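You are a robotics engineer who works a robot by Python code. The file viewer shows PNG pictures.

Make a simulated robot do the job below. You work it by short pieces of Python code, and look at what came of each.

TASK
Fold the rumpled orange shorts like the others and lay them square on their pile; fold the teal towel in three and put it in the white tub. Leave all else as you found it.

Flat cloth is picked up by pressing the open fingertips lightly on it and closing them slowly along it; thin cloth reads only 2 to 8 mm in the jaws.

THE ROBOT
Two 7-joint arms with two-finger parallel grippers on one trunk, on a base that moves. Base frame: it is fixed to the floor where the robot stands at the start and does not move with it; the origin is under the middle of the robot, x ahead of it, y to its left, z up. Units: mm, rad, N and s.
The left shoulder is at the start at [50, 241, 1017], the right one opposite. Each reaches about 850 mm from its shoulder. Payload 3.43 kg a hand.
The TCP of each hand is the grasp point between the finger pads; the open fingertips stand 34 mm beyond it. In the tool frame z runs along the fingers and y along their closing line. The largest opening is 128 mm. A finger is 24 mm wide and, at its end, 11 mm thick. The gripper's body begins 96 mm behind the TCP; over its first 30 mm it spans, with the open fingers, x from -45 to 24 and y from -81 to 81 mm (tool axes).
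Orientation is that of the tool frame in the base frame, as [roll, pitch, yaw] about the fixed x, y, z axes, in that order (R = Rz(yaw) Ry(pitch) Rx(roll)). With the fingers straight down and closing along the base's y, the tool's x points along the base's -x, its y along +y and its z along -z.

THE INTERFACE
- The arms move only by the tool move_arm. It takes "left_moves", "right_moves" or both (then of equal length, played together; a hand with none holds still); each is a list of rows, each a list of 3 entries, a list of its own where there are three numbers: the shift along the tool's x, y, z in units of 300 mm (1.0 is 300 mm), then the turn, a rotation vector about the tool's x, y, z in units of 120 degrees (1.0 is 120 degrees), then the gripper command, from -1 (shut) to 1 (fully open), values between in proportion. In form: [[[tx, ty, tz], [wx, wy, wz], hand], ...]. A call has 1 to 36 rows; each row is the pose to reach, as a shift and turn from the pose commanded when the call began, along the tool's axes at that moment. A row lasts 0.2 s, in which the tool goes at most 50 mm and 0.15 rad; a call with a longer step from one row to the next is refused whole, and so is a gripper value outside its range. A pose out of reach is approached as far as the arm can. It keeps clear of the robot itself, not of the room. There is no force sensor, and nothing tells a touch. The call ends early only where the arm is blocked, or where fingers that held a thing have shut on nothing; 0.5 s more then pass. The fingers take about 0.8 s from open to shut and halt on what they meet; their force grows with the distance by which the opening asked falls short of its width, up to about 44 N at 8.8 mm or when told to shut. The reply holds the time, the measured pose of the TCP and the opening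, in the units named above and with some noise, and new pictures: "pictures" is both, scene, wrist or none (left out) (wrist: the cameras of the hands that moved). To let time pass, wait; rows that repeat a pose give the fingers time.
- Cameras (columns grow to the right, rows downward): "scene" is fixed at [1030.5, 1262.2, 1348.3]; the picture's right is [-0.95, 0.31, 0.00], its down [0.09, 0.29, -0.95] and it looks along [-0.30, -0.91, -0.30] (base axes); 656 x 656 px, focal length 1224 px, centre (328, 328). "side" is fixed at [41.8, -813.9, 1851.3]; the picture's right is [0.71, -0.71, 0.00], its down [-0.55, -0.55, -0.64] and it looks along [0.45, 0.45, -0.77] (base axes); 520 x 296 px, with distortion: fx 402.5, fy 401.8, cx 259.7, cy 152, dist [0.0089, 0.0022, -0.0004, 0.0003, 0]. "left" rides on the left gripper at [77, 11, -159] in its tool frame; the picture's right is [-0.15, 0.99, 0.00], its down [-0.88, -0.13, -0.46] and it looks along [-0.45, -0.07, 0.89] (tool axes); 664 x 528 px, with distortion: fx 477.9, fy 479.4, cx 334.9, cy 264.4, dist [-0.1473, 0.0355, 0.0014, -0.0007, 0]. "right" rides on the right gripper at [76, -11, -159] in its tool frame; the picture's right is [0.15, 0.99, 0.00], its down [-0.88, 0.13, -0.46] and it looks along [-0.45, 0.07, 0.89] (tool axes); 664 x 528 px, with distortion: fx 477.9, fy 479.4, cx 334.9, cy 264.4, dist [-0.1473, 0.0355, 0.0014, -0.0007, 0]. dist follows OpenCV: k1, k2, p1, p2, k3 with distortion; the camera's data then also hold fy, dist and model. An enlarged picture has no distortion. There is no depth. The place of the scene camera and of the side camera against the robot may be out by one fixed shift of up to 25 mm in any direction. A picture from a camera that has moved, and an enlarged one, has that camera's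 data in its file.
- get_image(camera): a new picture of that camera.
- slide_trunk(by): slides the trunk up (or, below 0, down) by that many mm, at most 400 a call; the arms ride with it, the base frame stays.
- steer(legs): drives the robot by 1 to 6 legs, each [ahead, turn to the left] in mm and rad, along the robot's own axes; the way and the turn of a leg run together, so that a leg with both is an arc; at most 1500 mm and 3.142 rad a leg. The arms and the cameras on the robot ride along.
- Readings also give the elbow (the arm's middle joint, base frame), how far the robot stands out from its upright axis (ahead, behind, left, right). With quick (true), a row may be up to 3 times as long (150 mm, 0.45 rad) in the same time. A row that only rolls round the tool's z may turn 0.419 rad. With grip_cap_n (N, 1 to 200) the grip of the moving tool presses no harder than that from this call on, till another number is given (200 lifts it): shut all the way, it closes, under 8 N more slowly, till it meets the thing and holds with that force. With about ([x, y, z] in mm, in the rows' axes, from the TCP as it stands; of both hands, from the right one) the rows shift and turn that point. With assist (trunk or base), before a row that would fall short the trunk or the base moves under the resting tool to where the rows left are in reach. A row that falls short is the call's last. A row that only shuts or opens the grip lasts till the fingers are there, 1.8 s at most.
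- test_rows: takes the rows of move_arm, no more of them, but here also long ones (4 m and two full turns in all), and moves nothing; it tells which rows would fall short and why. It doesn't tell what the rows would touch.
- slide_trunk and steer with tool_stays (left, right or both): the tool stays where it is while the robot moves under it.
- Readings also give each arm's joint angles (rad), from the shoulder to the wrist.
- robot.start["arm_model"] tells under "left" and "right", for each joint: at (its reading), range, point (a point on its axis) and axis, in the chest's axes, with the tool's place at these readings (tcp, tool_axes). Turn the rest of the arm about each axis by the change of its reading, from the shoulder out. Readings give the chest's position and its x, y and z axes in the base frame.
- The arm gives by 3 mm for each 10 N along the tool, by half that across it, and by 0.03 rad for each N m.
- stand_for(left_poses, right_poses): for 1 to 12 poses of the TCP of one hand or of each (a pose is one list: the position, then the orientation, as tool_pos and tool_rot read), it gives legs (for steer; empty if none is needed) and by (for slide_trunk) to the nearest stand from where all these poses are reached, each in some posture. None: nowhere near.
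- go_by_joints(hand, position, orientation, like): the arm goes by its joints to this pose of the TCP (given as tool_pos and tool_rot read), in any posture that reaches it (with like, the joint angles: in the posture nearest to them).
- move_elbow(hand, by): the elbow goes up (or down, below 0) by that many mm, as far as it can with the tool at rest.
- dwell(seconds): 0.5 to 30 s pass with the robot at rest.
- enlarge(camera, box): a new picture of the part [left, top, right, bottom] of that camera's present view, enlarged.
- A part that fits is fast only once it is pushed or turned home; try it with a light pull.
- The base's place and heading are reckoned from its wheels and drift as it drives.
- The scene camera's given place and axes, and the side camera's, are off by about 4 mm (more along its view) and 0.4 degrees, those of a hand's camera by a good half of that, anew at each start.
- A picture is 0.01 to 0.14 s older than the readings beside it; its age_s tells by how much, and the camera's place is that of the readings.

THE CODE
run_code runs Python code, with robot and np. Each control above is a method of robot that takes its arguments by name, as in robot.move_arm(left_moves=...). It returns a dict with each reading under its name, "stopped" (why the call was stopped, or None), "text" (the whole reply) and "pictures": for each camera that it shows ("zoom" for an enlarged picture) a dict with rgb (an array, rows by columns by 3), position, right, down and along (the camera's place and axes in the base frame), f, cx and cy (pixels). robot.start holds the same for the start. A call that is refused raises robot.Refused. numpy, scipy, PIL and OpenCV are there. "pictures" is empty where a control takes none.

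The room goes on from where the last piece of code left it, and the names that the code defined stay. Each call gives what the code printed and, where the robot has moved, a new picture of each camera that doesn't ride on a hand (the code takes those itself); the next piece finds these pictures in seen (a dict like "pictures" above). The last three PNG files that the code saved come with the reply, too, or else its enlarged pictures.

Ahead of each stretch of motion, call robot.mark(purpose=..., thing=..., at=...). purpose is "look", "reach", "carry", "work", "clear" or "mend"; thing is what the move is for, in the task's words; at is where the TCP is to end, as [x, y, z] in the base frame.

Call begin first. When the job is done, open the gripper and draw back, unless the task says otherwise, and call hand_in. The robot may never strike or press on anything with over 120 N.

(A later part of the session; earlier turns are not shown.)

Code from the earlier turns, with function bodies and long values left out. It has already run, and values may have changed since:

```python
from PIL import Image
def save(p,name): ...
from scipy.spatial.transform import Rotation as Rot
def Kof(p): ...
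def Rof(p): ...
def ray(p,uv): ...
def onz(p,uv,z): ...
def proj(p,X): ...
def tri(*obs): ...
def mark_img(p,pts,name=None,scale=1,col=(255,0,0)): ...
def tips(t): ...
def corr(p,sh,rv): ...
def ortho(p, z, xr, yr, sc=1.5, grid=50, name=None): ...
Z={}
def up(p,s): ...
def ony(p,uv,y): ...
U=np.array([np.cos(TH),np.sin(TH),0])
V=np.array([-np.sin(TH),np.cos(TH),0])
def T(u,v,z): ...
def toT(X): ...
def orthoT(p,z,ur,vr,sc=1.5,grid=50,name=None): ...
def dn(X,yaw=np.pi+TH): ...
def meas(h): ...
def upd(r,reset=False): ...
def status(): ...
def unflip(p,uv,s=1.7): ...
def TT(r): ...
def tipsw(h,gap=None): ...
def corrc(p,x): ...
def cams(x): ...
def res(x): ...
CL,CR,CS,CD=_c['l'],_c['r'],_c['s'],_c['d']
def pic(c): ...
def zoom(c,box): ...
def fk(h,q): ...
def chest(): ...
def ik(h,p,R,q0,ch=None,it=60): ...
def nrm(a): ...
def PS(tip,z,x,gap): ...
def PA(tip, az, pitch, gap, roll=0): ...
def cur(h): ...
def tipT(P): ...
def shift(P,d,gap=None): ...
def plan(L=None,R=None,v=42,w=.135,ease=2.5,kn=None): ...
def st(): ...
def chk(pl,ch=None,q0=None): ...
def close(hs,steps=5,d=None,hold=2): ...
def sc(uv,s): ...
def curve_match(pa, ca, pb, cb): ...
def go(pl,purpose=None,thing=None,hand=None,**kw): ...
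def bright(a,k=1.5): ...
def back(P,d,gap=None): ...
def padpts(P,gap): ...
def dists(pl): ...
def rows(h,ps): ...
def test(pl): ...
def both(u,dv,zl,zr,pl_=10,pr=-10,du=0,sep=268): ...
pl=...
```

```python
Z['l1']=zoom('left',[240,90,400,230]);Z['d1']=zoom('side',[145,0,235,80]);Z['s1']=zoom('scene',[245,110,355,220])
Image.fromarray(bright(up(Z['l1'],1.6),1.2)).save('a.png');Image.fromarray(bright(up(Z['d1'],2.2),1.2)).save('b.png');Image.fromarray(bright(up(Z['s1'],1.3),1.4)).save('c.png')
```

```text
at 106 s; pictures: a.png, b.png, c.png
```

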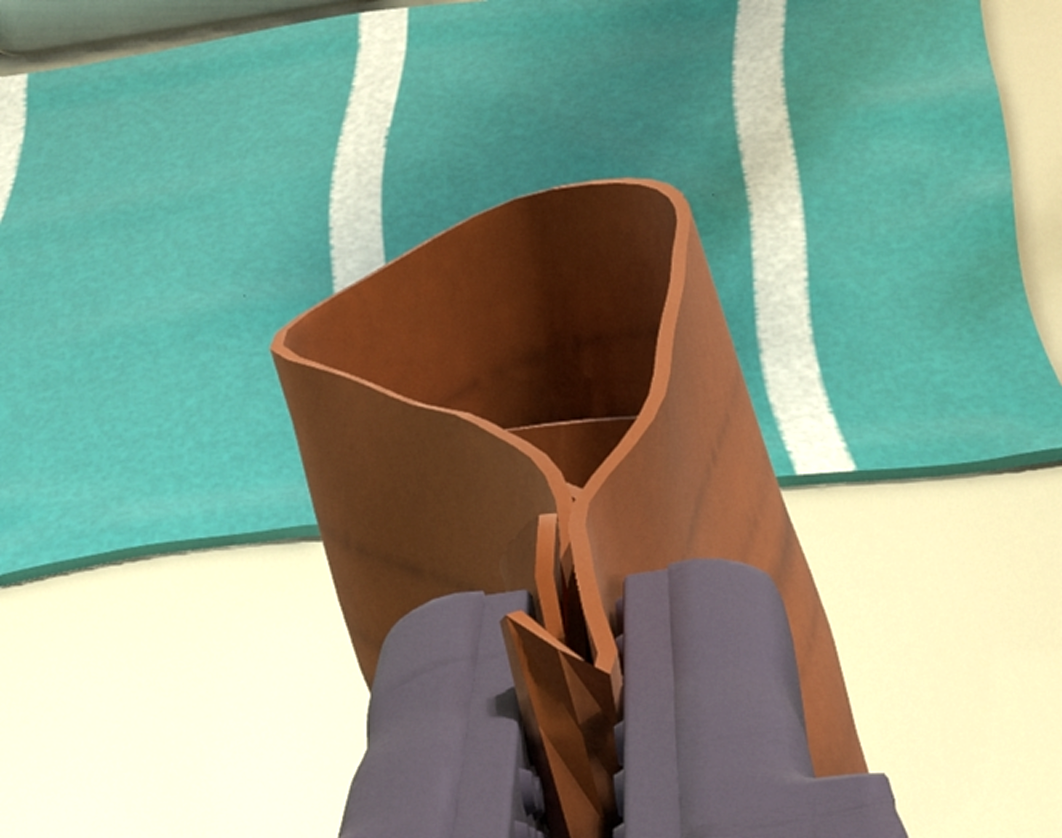

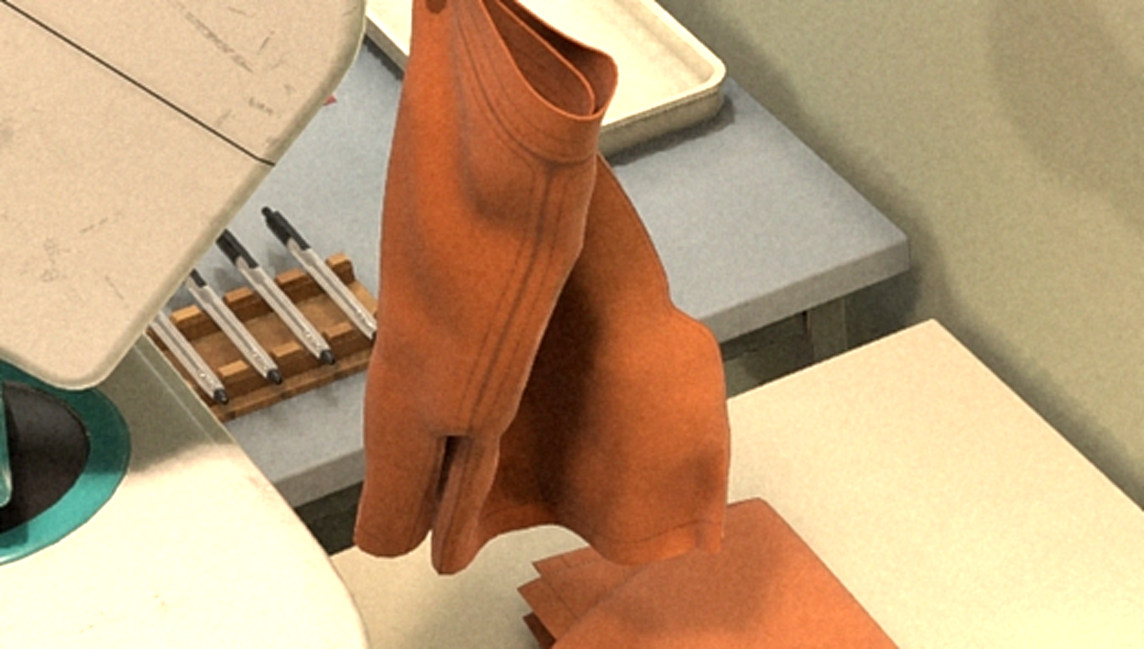

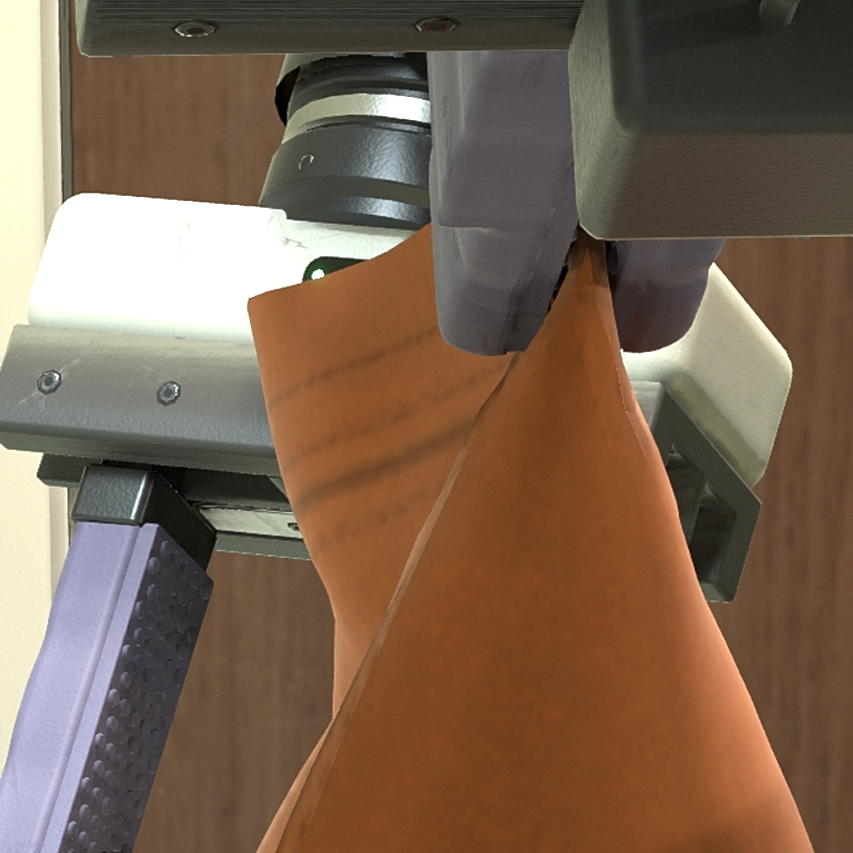

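```python
l1,d1,s1=Z['l1'],Z['d1'],Z['s1']
print('far',TT(tri((l1,sc((275,348),1.6)),(s1,sc((250,298),1.3)),(d1,sc((612,58),2.2)))))
ring=[sc(q,2.2) for q in [(485,5),(505,50),(530,90),(555,110),(580,119),(600,112),(613,90),(616,65),(600,50),(560,35),(520,10)]]
for r in curve_match(l1,[sc(q,1.6) for q in [(660,380),(678,280),(686,205),(640,180),(540,192),(430,243),(340,292)]],d1,ring[:8]): print(r)
for u in (640,650,660,670): 
    o,v=ray(d1,sc((550,165),2.2));X=o+v*(u-o@U)/(v@U);o,v=ray(d1,sc((590,110),2.2));X2=o+v*(u-o@U)/(v@U);print(toT(X),toT(X2))
```

```text
far (array([ 689.4,  290.6, 1155.6]), [1.1, 0.2, 0.9])
(array([ 653.8,  312.7, 1164.3]), [0.8, 0.8])
(array([ 651. ,  304.2, 1167.3]), [0.6, 0.6])
(array([ 649.2,  300.3, 1171.7]), [0.3, 0.3])
(array([ 653. ,  277.5, 1157. ]), [0.0, 0.0])
(array([ 663.2,  268.2, 1150.2]), [0.0, 0.0])
(array([ 674.5,  271.6, 1148.9]), [0.0, 0.0])
(array([ 683.1,  278.5, 1150.2]), [0.1, 0.1])
[ 640.   250.  1148.1] [ 640.   206.6 1193.4]
[ 650.   273.1 1132.3] [ 650.   228.8 1178.6]
[ 660.   296.2 1116.6] [ 660.   250.9 1163.9]
[ 670.   319.3 1100.9] [ 670.   273.  1149.2]
at 106 s; pictures: none, as the robot has not moved
```

```python
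G=PA((668,294,1131),90,72,66)
pl=plan(R=[PA((668,60,1120),80,60,66),back(G,75)]);chk(pl)
if test(pl):
    go(pl,'reach','rumpled orange shorts');st()
    z=zoom('right',[170,60,500,330]);Z['g_r']=z
    Image.fromarray(bright(mark_img(z,padpts(G,66)+[T(655,268,1152),T(689,290,1156)],scale=1.6,col=(0,255,0)),1.2)).save('a.png')
```

```text
right worst (0, 0) margin 0.1 end q [ 1.29  0.4  -1.02  1.95 -1.52  0.82 -0.13]
{'right': 12} every row is in reach
left tip [ 660.4  355.3 1170.6] z [ 0.01 -0.88 -0.47] x [-0.   -0.47  0.88] gap 5.3 j [1.833, 1.473, -1.443, 1.552, -0.463, 1.677, -1.192] err [0.2 0.3 0.5] 0.006 elbow [ 380.7  597.4 1183. ]
right tip [ 667.7  222.5 1153.9] z [-0.    0.95 -0.32] x [-0.    0.32  0.95] gap 65.4 j [1.312, 0.403, -1.042, 1.948, -1.506, 0.806, -0.136] err [-0.3 -0.1 -0.1] 0.007 elbow [ 619.9 -297.4 1102. ]
t 108.6 base [284.9, -1.5, -0.18] chest [ 284.1   49.2 1167.3]
at 109 s; pictures: scene, side, a.png
```

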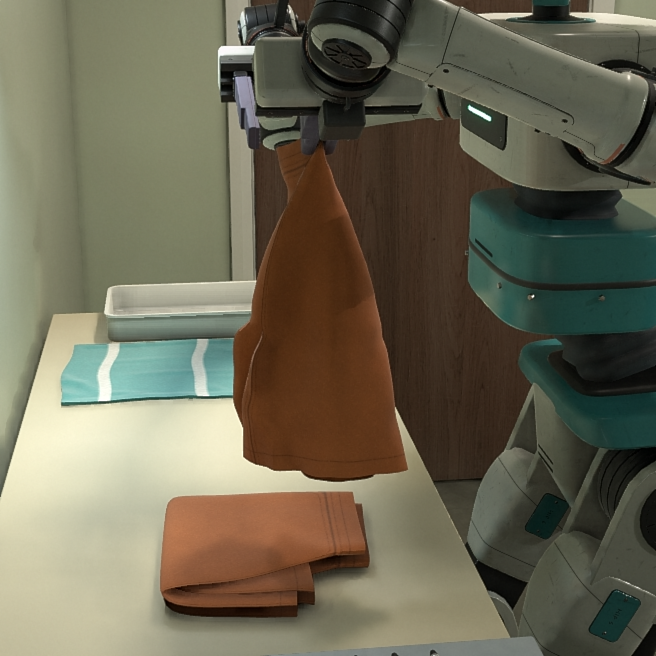

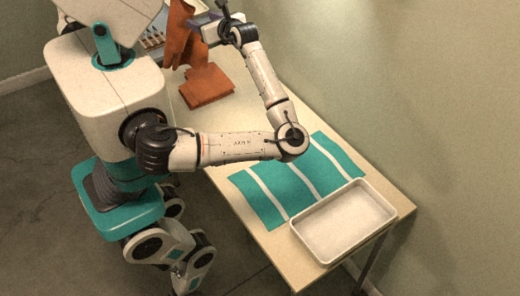

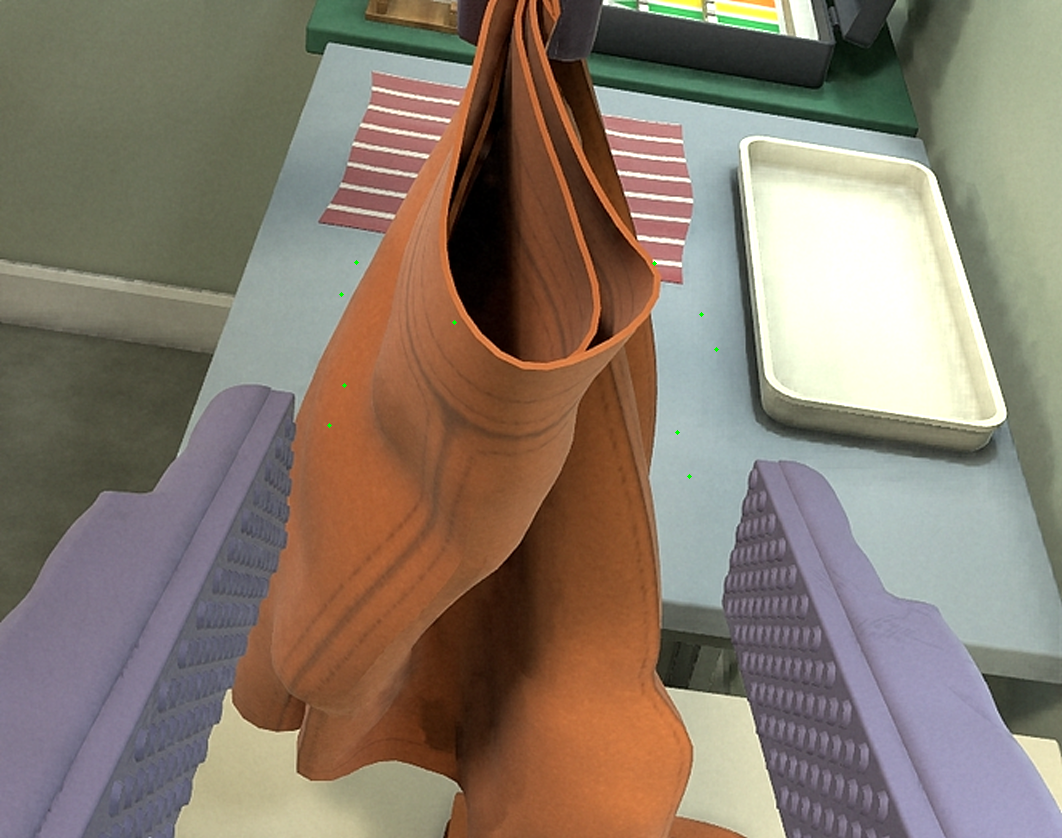

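```python
G=PA((668,294,1130),90,72,66)
go(plan(R=[G],v=28),'reach','rumpled orange shorts')
za=zoom('right',[170,20,500,290])
go(close(['right'],4,d=(-4,0,0),hold=0));st()
zb=zoom('right',[170,20,500,290])
Image.fromarray(bright(np.hstack([za['rgb'],zb['rgb']]),1.2)).save('a.png')
```

```text
left tip [ 660.4  355.2 1170.6] z [ 0.01 -0.88 -0.47] x [-0.   -0.47  0.88] gap 5.3 j [1.833, 1.473, -1.443, 1.552, -0.463, 1.676, -1.192] err [0.2 0.3 0.4] 0.007 elbow [ 380.7  597.4 1183. ]
right tip [ 664.   293.2 1129.4] z [ 0.    0.95 -0.32] x [0.   0.32 0.95] gap 4.8 j [1.318, 0.211, -1.152, 1.829, -1.681, 0.731, -0.051] err [-0.1 -0.7 -0.4] 0.007 elbow [ 633.7 -239.  1098. ]
t 111.8 base [284.9, -1.5, -0.18] chest [ 284.1   49.2 1167.3]
at 112 s; pictures: scene, side, a.png
```

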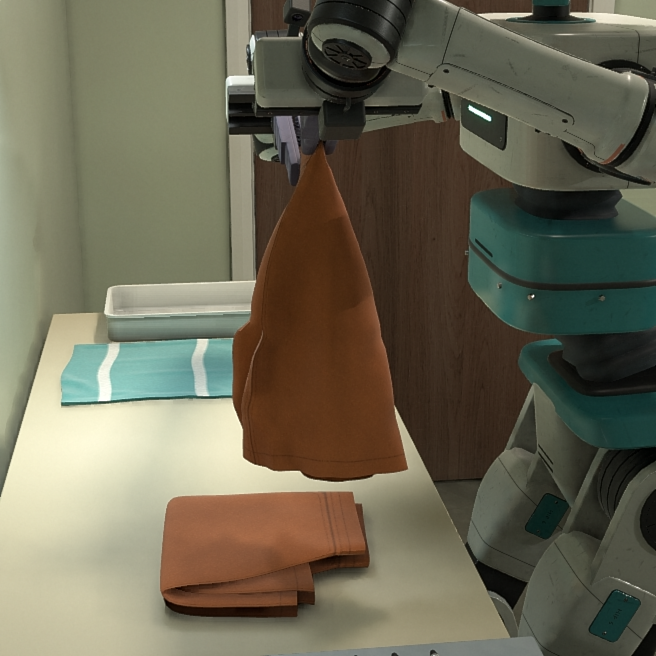

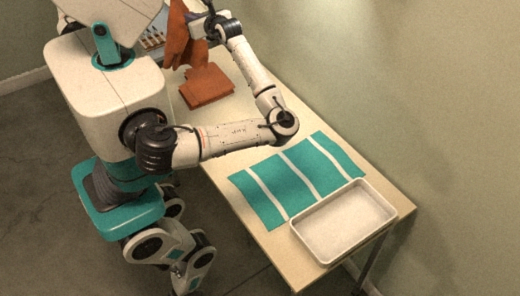

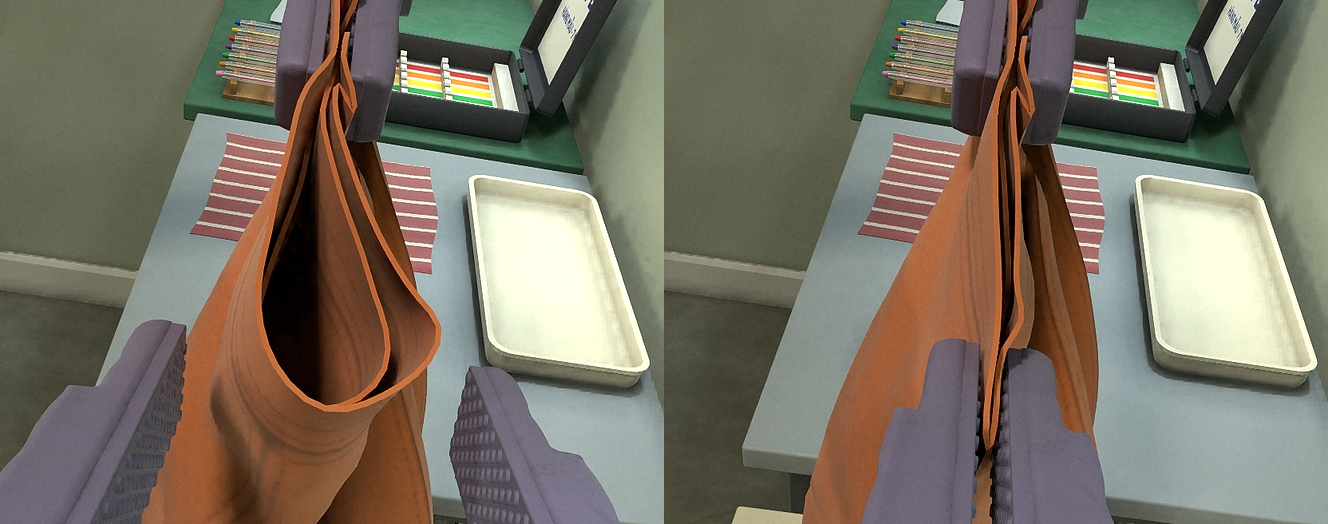

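```python
pl=plan(L=[PA((632,365,1160),-90,76,0)],R=[PA((632,291,1156),90,48,0)],v=10,w=.07,ease=3);print(dists(pl));chk(pl)
if test(pl):
    go(pl,'carry','rumpled orange shorts');st()
    save(pic('right'),'r.png');Z['d1']=zoom('side',[140,0,300,130]);Image.fromarray(up(Z['d1'],2)).save('a.png');save(pic('left'),'l.png')
```

```text
[73, 72, 71, 71, 72, 73, 73, 74]
left worst (0, 0) margin 0.33 end q [ 1.73  1.62 -1.54  1.6  -0.24  1.64 -1.39]
right worst (0.1, 0.0) margin 0.43 end q [ 1.69  0.03 -1.15  1.65 -1.49  1.15  0.11]
{'left': 8, 'right': 8} every row is in reach
left tip [ 632.8  364.6 1161.2] z [ 0.   -0.97 -0.24] x [-0.   -0.24  0.97] gap 5.3 j [1.714, 1.621, -1.52, 1.602, -0.237, 1.632, -1.391] err [ 0.7 -0.4  1.2] 0.006 elbow [ 337.4  600.7 1169. ]
right tip [ 632.1  291.2 1155.1] z [ 0.    0.74 -0.67] x [-0.    0.67  0.74] gap 4.8 j [1.691, 0.031, -1.147, 1.649, -1.496, 1.152, 0.108] err [-0.1  0.2 -0.9] 0.005 elbow [ 641.8 -182.7 1213. ]
t 113.9 base [284.9, -1.5, -0.18] chest [ 284.2   49.2 1167.3]
at 114 s; pictures: scene, side, r.png, a.png, l.png
```

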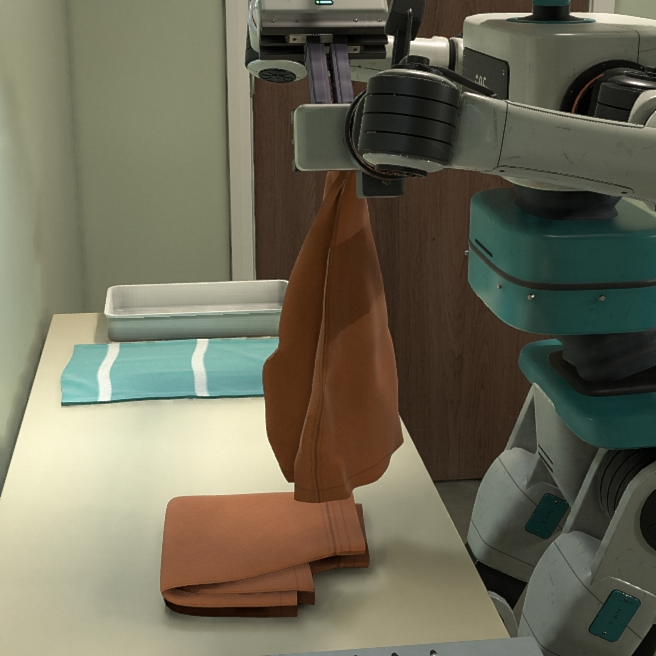

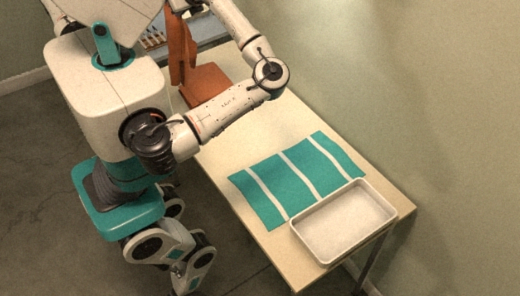

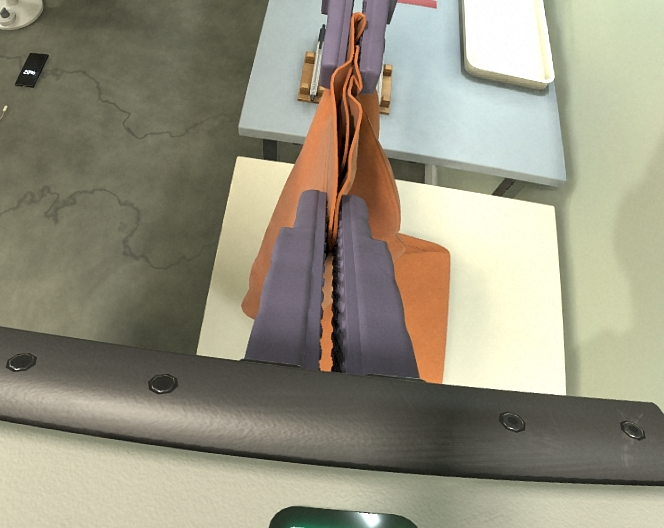

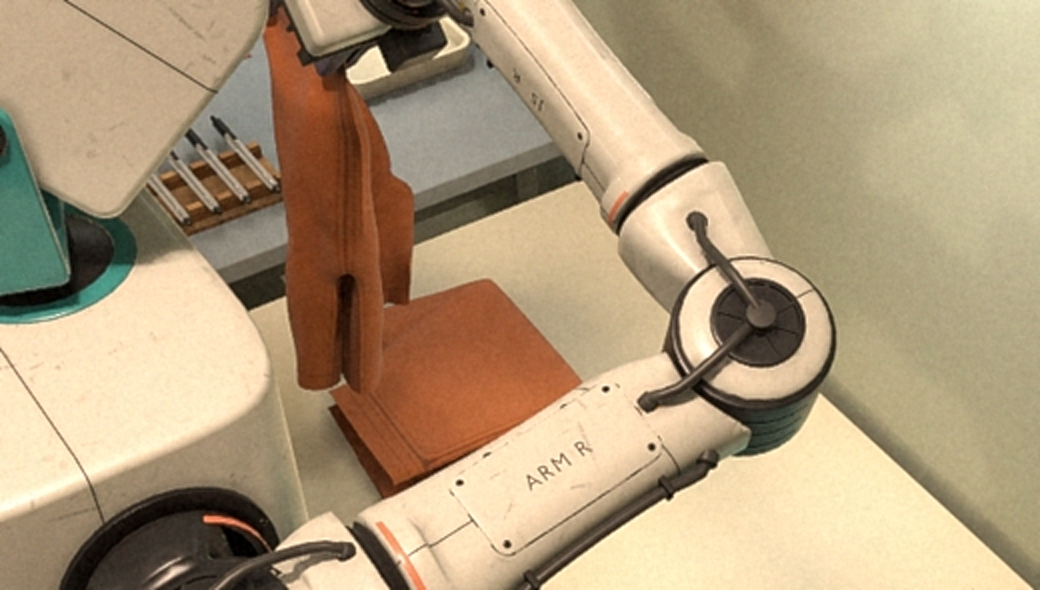

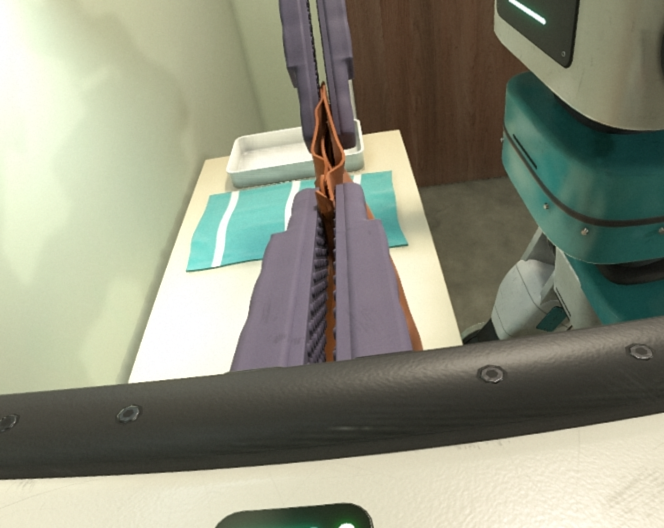

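```python
Z['s1']=zoom('scene',[150,400,420,640]);Z['d1']=zoom('side',[150,40,240,115])
Image.fromarray(bright(up(Z['s1'],1.6),1.2)).save('a.png');Image.fromarray(bright(up(Z['d1'],2.2),1.2)).save('b.png')
spc=CS(Z['s_p']);dpc=CD(Z['d_p'])
PILE0={}
for n,a,b in [('wr',(1226,186),(380,526)),('wl',(1267,353),(222,311)),('lwr',(1251,220),(362,566)),('lwl',(1279,390),(220,347)),('fr',(712,208),(826,310)),('fl',(695,472),(585,44)),('ho',(1079,477),(293,131)),('hi',(1125,472),(274,165))]:
    X=tri((spc,(a[0]-656,a[1])),(dpc,(b[0]/2,b[1]/2)))[0];PILE0[n]=X;print(n,toT(X),(proj(Z['s1'],X)[0]*1.6).round())
```

```text
wr [614.7 260.6 782.1] [777. 413.]
wl [621.  394.1 783.8] [832. 640.]
lwr [605.2 260.5 767.4] [811. 459.]
lwl [616.7 392.8 768.8] [848. 690.]
fr [805.6 262.4 787. ] [ 75. 442.]
fl [812.8 451.1 786.5] [ 52. 802.]
ho [692.5 470.  785.8] [579. 810.]
hi [677.7 461.  781.5] [638. 802.]
at 115 s; pictures: a.png, b.png
```

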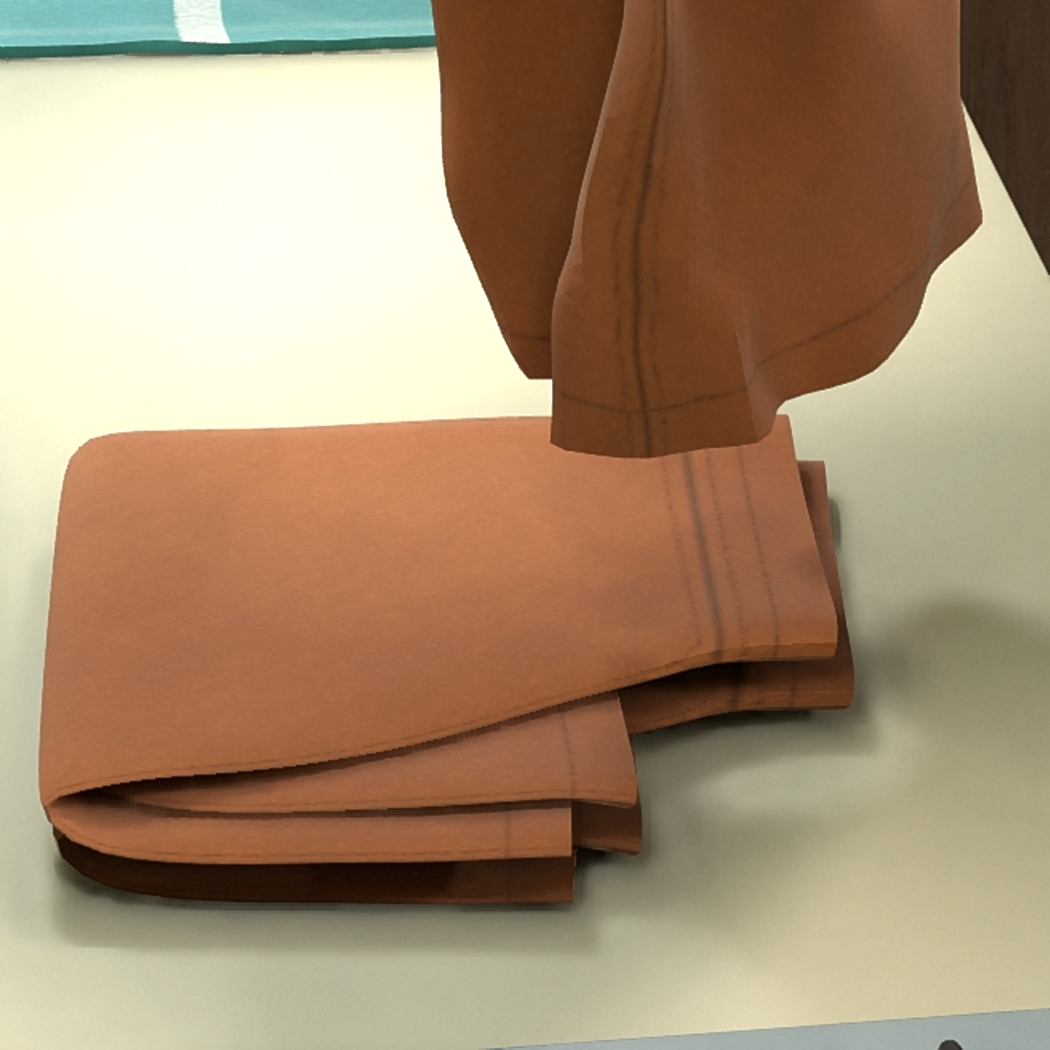

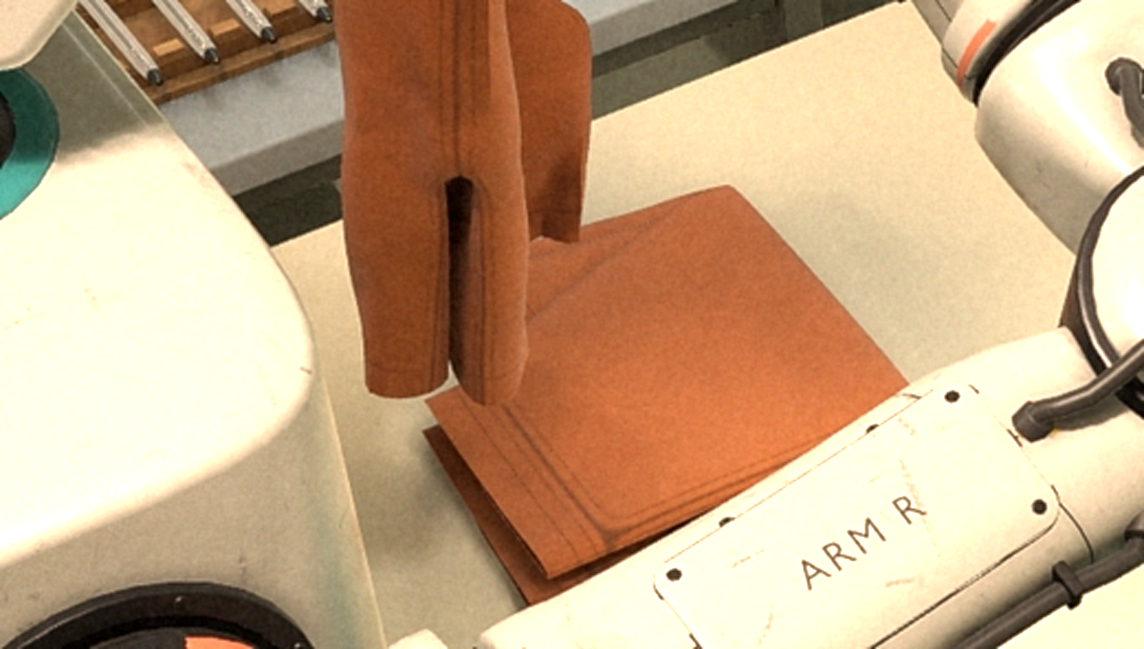

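```python
d1,s1=Z['d1'],Z['s1']
def onu(p,uv,u):
    o,v=ray(p,uv);return toT(o+v*(u-o@U)/(v@U))
def onv(p,uv,vv):
    o,v=ray(p,uv);return toT(o+v*(vv-o@V)/(v@V))
for u in (600,615,630,645): print(u,onu(d1,sc((458,180),2.2),u),onu(d1,sc((487,403),2.2),u),onu(d1,sc((420,397),2.2),u))
print('far leg outer',TT(tri((d1,sc((578,241),2.2)),(s1,sc((530,378),1.6)))))
print('near leg outer',[onv(s1,sc((650,457),1.6),v) for v in(440,460,480)],[onv(s1,sc((982,220),1.6),v) for v in(300,330,360)])
print('right wrist view',[toT(onz(pic('right'),(243,305),z)) for z in(830,850,870)])
def hold(u,z,dv=0,pl_=70,pr=48,az=0,rot=0,sep=76):
    Ls=PA((u,365+dv,z+2),-90+az,pl_,0);Rs=PA((u,365+dv-sep,z-2),90,pr,0)
    out=[]
    for P in(Ls,Rs):
        tip=P[0]+P[1].apply([0,0,34]);R=Rot.from_rotvec(-V*np.radians(rot))*P[1]
        out.append((tip-R.apply([0,0,34]),R,P[2]))
    return out
wp=[hold(640,1115,0,74),hold(690,1090,0,71,az=2,rot=-5),hold(750,1037,0,67,az=4,rot=-8),hold(810,982,0,63,az=6,rot=-8),hold(835,960,0,62,az=7,rot=-8)]
pl=plan(L=[a for a,b in wp],R=[b for a,b in wp],v=18,ease=3);chk(pl);test(pl)
```

```text
600 [ 600.   253.7 1009.2] [600.  266.3 887.3] [600.  343.6 834.7]
615 [615.  291.9 978.2] [615.  304.9 851.8] [615.  385.1 797.2]
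630 [630.  330.1 947.2] [630.  343.6 816.3] [630.  426.6 759.8]
645 [645.  368.3 916.1] [645.  382.2 780.8] [645.  468.1 722.3]
far leg outer (array([696.4, 376.8, 852.7]), [2.9, 2.9])
near leg outer [array([672. , 440. , 859.6]), array([674.5, 460. , 869.4]), array([676.9, 480. , 879.3])] [array([566.4, 300. , 853.4]), array([572.4, 330. , 866.5]), array([578.4, 360. , 879.6])]
right wrist view [array([565.4, 333.4, 830. ]), array([567.7, 328.1, 850. ]), array([569.9, 322.8, 870. ])]
left worst (0.1, 0.0) margin 0.38 end q [ 1.47  0.91 -1.69  0.72 -0.41  1.62 -1.64]
right worst (0.1, 0.0) margin 0.17 end q [ 1.39 -0.23 -1.17  0.57 -1.32  1.18 -0.88]
{'left': 19, 'right': 19} every row is in reach
at 115 s; pictures: scene, side
```

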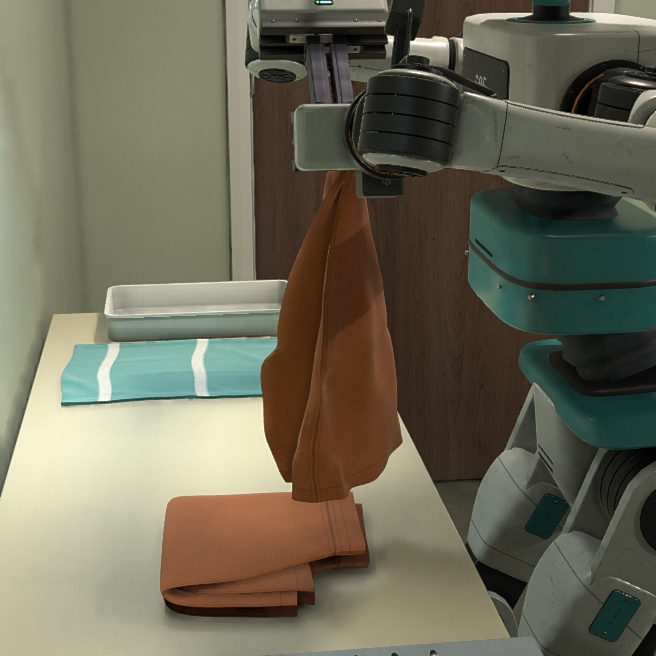

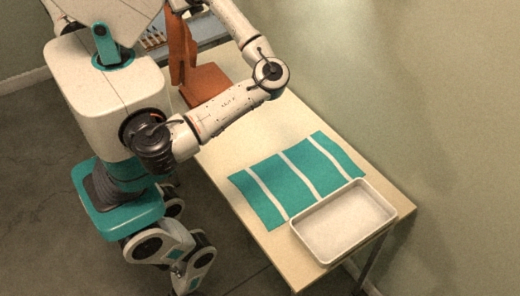

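```python
pl=plan(L=[PA((632,366,1108),-90,90,0)],R=[PA((632,289,1122),90,38,0)],v=10,w=.06,ease=3);print(dists(pl));chk(pl)
if test(pl):
    go(pl,'carry','rumpled orange shorts');st()
    Z['r1']=pic('right');save(Z['r1'],'r.png');Z['d1']=zoom('side',[140,10,260,115]);Image.fromarray(bright(up(Z['d1'],2.2),1.2)).save('a.png');Z['s1']=zoom('scene',[130,230,480,630]);Image.fromarray(bright(up(Z['s1'],1.5),1.2)).save('b.png')
```

```text
[74, 74, 75, 75, 76, 77, 77, 78, 78]
left worst (0, 0) margin 0.38 end q [ 1.55  1.62 -1.74  1.57 -0.01  1.62 -1.76]
right worst (0.1, 0.0) margin 0.35 end q [ 1.74 -0.05 -1.21  1.55 -1.45  1.27  0.09]
{'left': 9, 'right': 9} every row is in reach
left tip [ 632.   364.4 1109.4] z [ 0. -1.  0.] x [0. 0. 1.] gap 5.3 j [1.529, 1.621, -1.714, 1.578, -0.003, 1.611, -1.758] err [-0.1 -1.6  1.3] 0.006 elbow [ 337.4  600.7 1164. ]
right tip [ 631.5  290.2 1119.6] z [ 0.01  0.61 -0.79] x [-0.    0.79  0.61] gap 4.8 j [1.744, -0.052, -1.211, 1.552, -1.463, 1.264, 0.096] err [-0.7  1.2 -2.3] 0.007 elbow [ 637.1 -157.1 1227. ]
t 117.5 base [284.9, -1.5, -0.18] chest [ 284.1   49.3 1167.3]
at 118 s; pictures: scene, side, r.png, a.png, b.png
```

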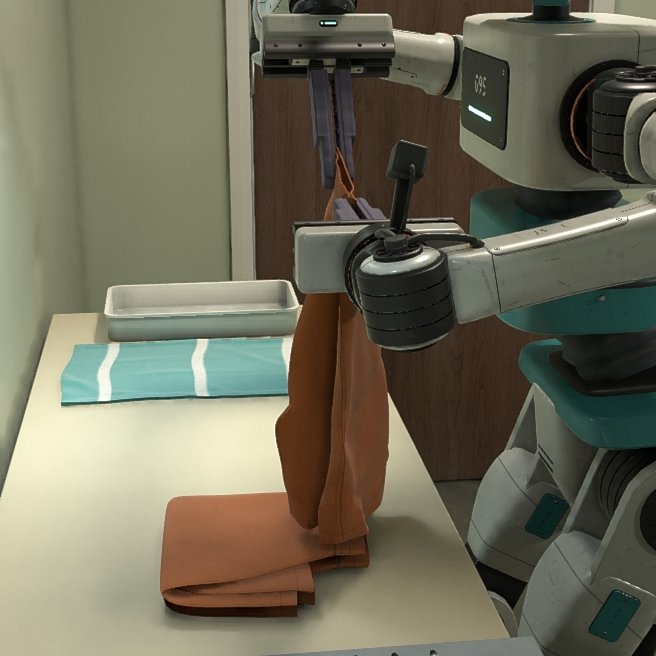

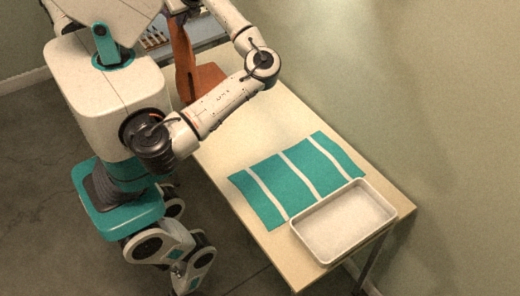

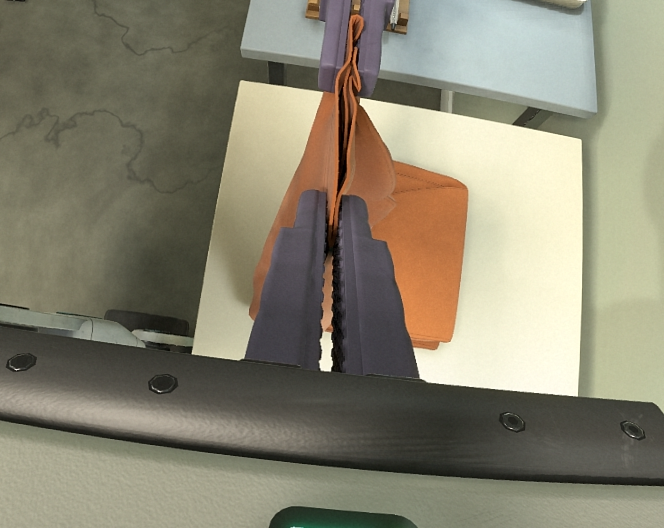

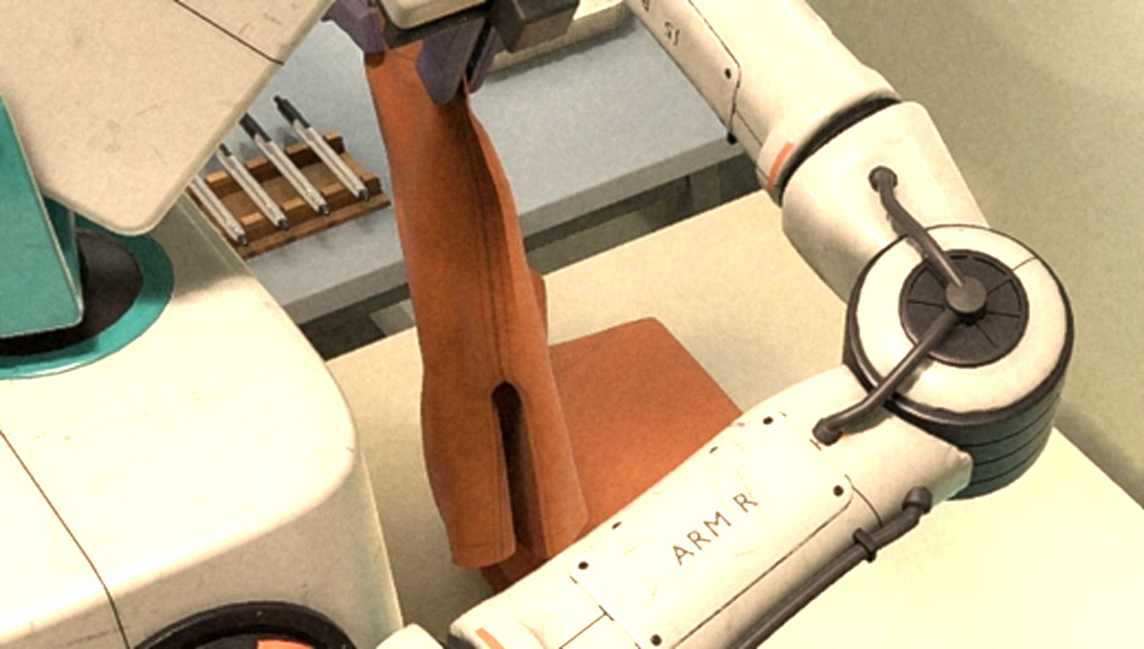

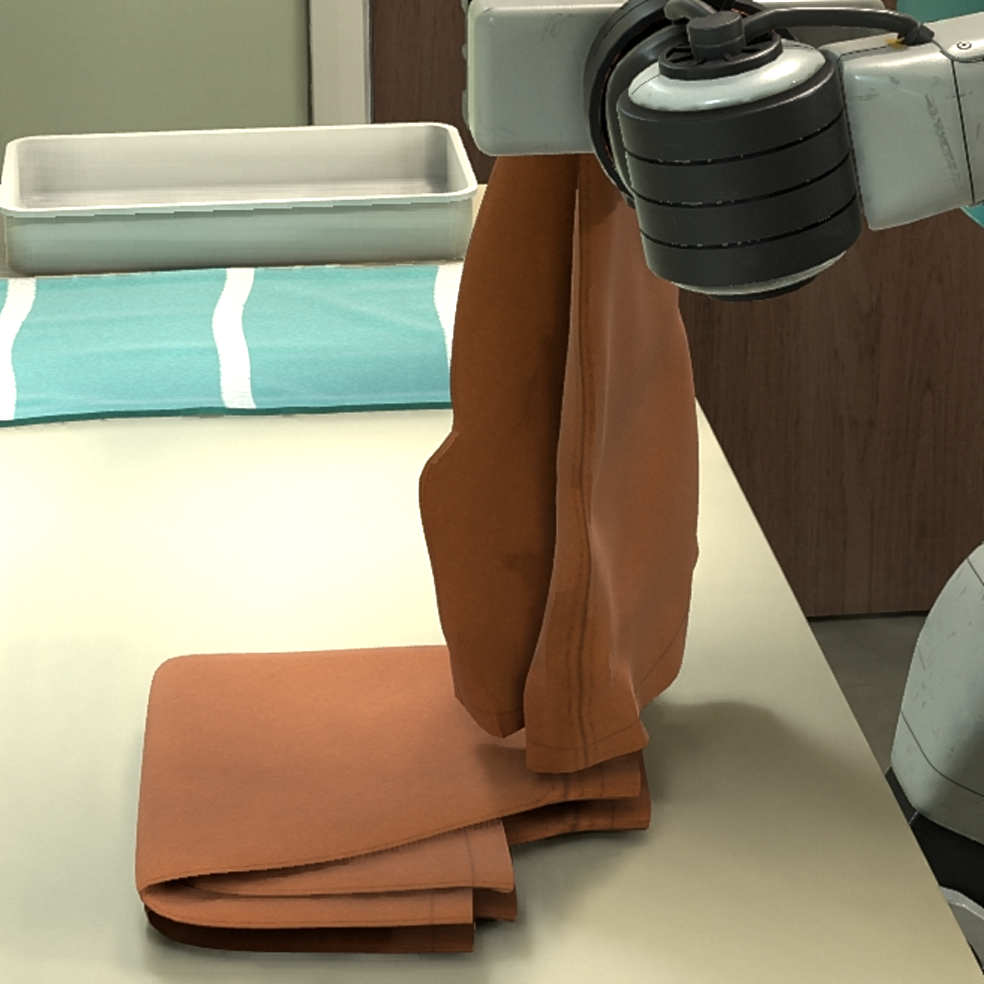

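```python
d1,s1=Z['d1'],Z['s1']
for z in (790,800,810,820):
    print(z,'outer',toT(onz(s1,sc((500,736),1.5),z)),toT(onz(s1,sc((580,771),1.5),z)),'inner',toT(onz(d1,sc((505,562),2.2),z)),toT(onz(d1,sc((530,562),2.2),z)),toT(onz(d1,sc((455,562),2.2),z)))
for u in (615,625,635): print(onu(d1,sc((505,385),2.2),u))
print(toT(onz(s1,sc((490,752),1.5),784)))
```

```text
790 outer [670.7 356.1 790. ] [643.2 389.7 790. ] inner [614.9 291.  790. ] [627.6 282.3 790. ] [589.6 308.5 790. ]
800 outer [672.9 375.4 800. ] [645.9 408.4 800. ] inner [611.  280.9 800. ] [623.5 272.3 800. ] [585.9 298.2 800. ]
810 outer [675.1 394.7 810. ] [648.6 427.1 810. ] inner [607.  270.8 810. ] [619.4 262.2 810. ] [582.1 287.9 810. ]
820 outer [677.3 414.  820. ] [651.3 445.7 820. ] inner [603.  260.7 820. ] [615.3 252.2 820. ] [578.4 277.7 820. ]
[615.  244.  960.1]
[625.  268.3 939. ]
[635.  292.7 917.9]
[675.  357.7 784. ]
at 118 s; pictures: none, as the robot has not moved
```

```python
def hold(u,z,dv=0,pl_=70,pr=48,az=0,rot=0,sep=75,dz=-4,azr=0):
    Ls=PA((u,365+dv,z-dz/2),-90+az,pl_,0);Rs=PA((u,365+dv-sep,z+dz/2),90+azr,pr,0)
    out=[]
    for P in(Ls,Rs):
        tip=P[0]+P[1].apply([0,0,34]);R=Rot.from_rotvec(-V*np.radians(rot))*P[1]
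        out.append((tip-R.apply([0,0,34]),R,P[2]))
    return out
wp=[hold(666,1108,28,88,39,sep=74,dz=11),hold(712,1083,29,83,41,az=2,rot=-5,sep=74,dz=7),hold(765,1036,18,76,44,az=4,rot=-8,sep=74,dz=2),hold(820,986,6,68,47,az=6,rot=-10,sep=74,dz=-2),hold(848,959,0,64,48,az=7,rot=-10,sep=74,dz=-4,azr=-3)]
pl=plan(L=[a for a,b in wp],R=[b for a,b in wp],v=17,ease=3);chk(pl)
if test(pl):
    go(pl,'work','rumpled orange shorts');st()
    Z['r1']=pic('right');save(Z['r1'],'r.png');Z['d1']=zoom('side',[160,30,280,125]);Image.fromarray(bright(up(Z['d1'],2.2),1.1)).save('a.png');Z['s1']=zoom('scene',[90,380,390,640]);Image.fromarray(bright(up(Z['s1'],1.5),1.1)).save('b.png')
```

```text
left worst (0.2, 0.0) margin 0.28 end q [ 1.47  0.78 -1.81  0.48 -0.28  1.72 -1.69]
right worst (0.2, 0.0) margin 0.1 end q [ 1.42 -0.3  -1.16  0.41 -1.3   1.19 -0.9 ]
{'left': 20, 'right': 20} every row is in reach
left tip [849.1 363.3 962.4] z [ 0.03 -0.9  -0.44] x [ 0.21 -0.43  0.88] gap 5.3 j [1.463, 0.766, -1.798, 0.456, -0.278, 1.738, -1.695] err [ 1.2 -1.5  1.2] 0.009 elbow [ 568.5  492.1 1138. ]
right tip [847.8 291.  956.5] z [-0.08  0.74 -0.66] x [0.16 0.67 0.73] gap 4.8 j [1.422, -0.307, -1.15, 0.398, -1.306, 1.196, -0.916] err [-0.2  0.  -0.5] 0.007 elbow [ 622.3  -80.5 1133. ]
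t 122.9 base [284.9, -1.5, -0.18] chest [ 284.1   49.  1167.8]
at 123 s; pictures: scene, side, r.png, a.png, b.png
```

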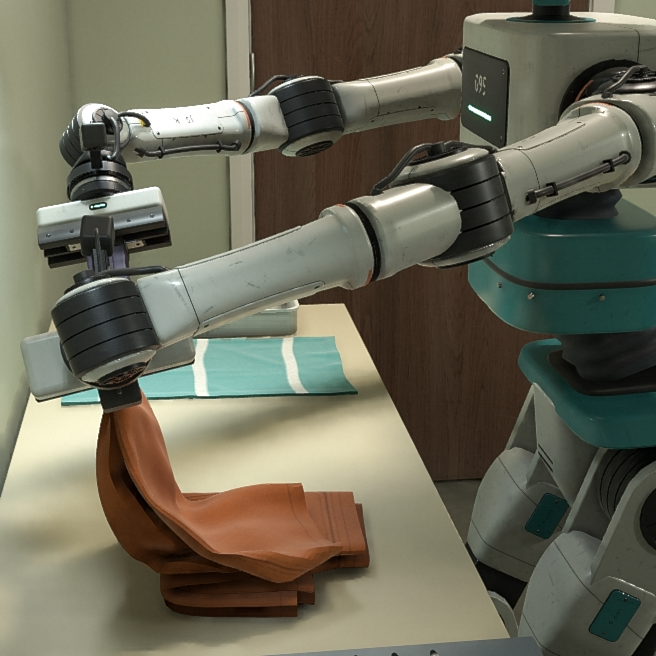

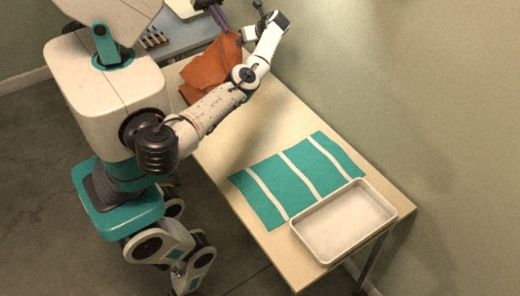

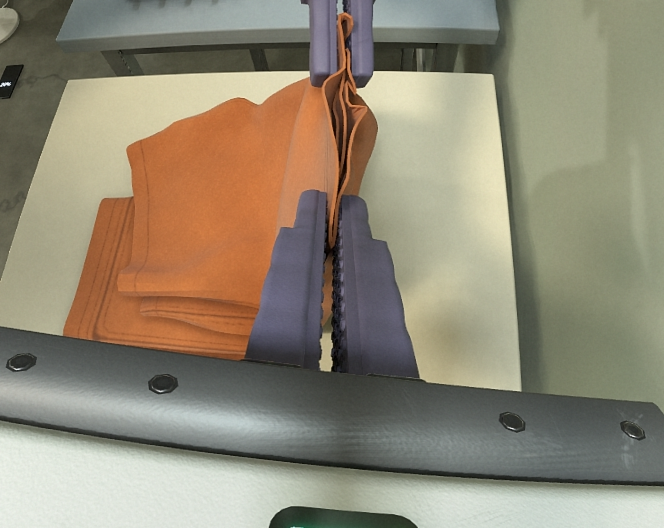

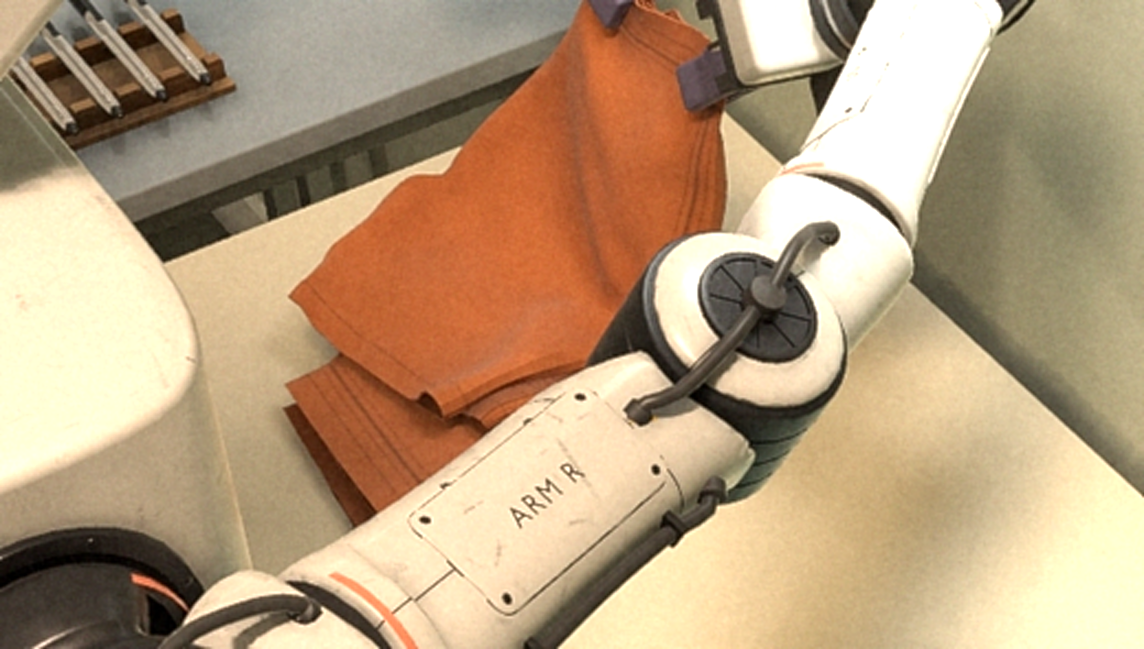

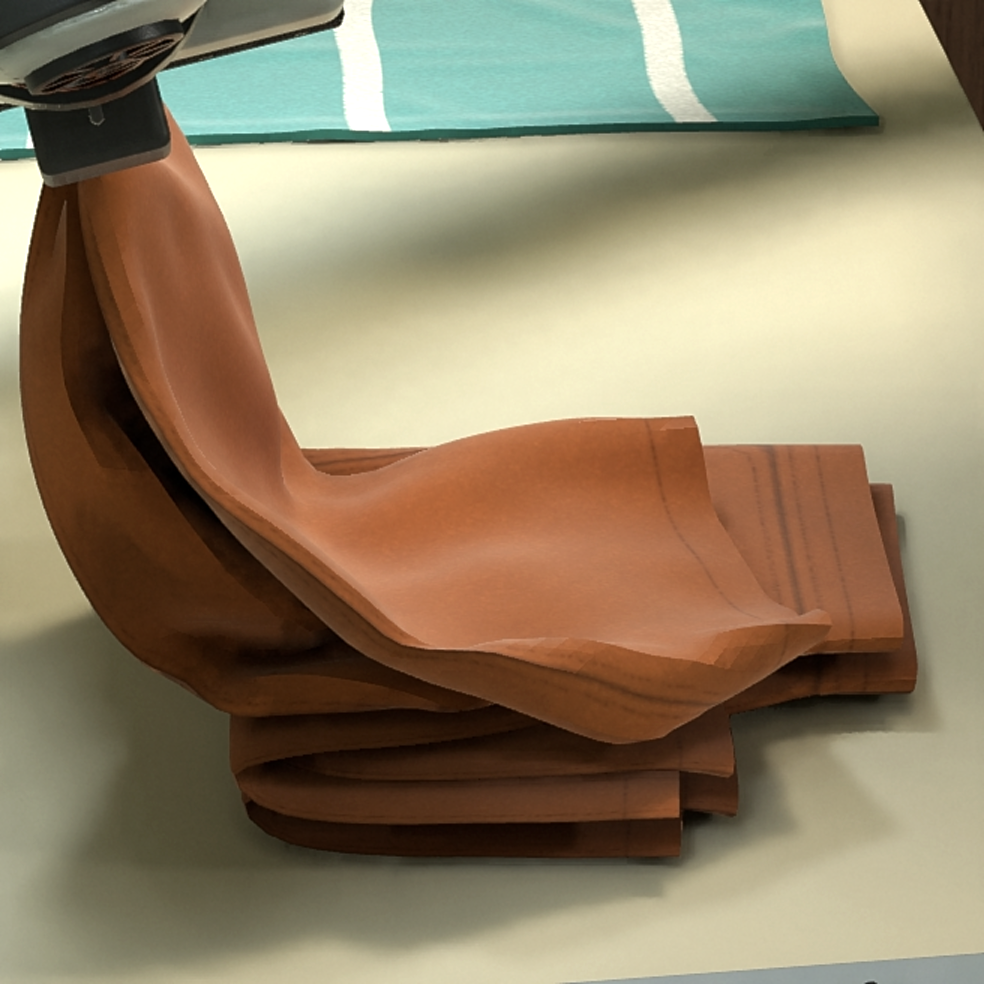

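```python
Z['r2']=zoom('right',[40,50,400,370])
orthoT(Z['r2'],795,(580,900),(220,520),sc=3.2,grid=20,name='a.png')
Z['s2']=zoom('scene',[130,500,330,630]);Image.fromarray(bright(up(Z['s2'],1.8),1.5)).save('b.png')
save(pic('left'),'l.png')
r2,s1,d1=Z['r1'],Z['s1'],Z['d1']
print('top leg outer',TT(tri((r2,(127,148)),(d1,sc((289,296),2.2)),(s1,sc((828,620),1.5)))))
print('top leg inner',TT(tri((r2,(118,290)),(d1,sc((443,416),2.2)))))
```

```text
top leg outer (array([647.9, 431.8, 810.8]), [1.7, 1.6, 0.1])
top leg inner (array([671.4, 298.2, 808. ]), [1.8, 1.8])
at 123 s; pictures: a.png, b.png, l.png
```

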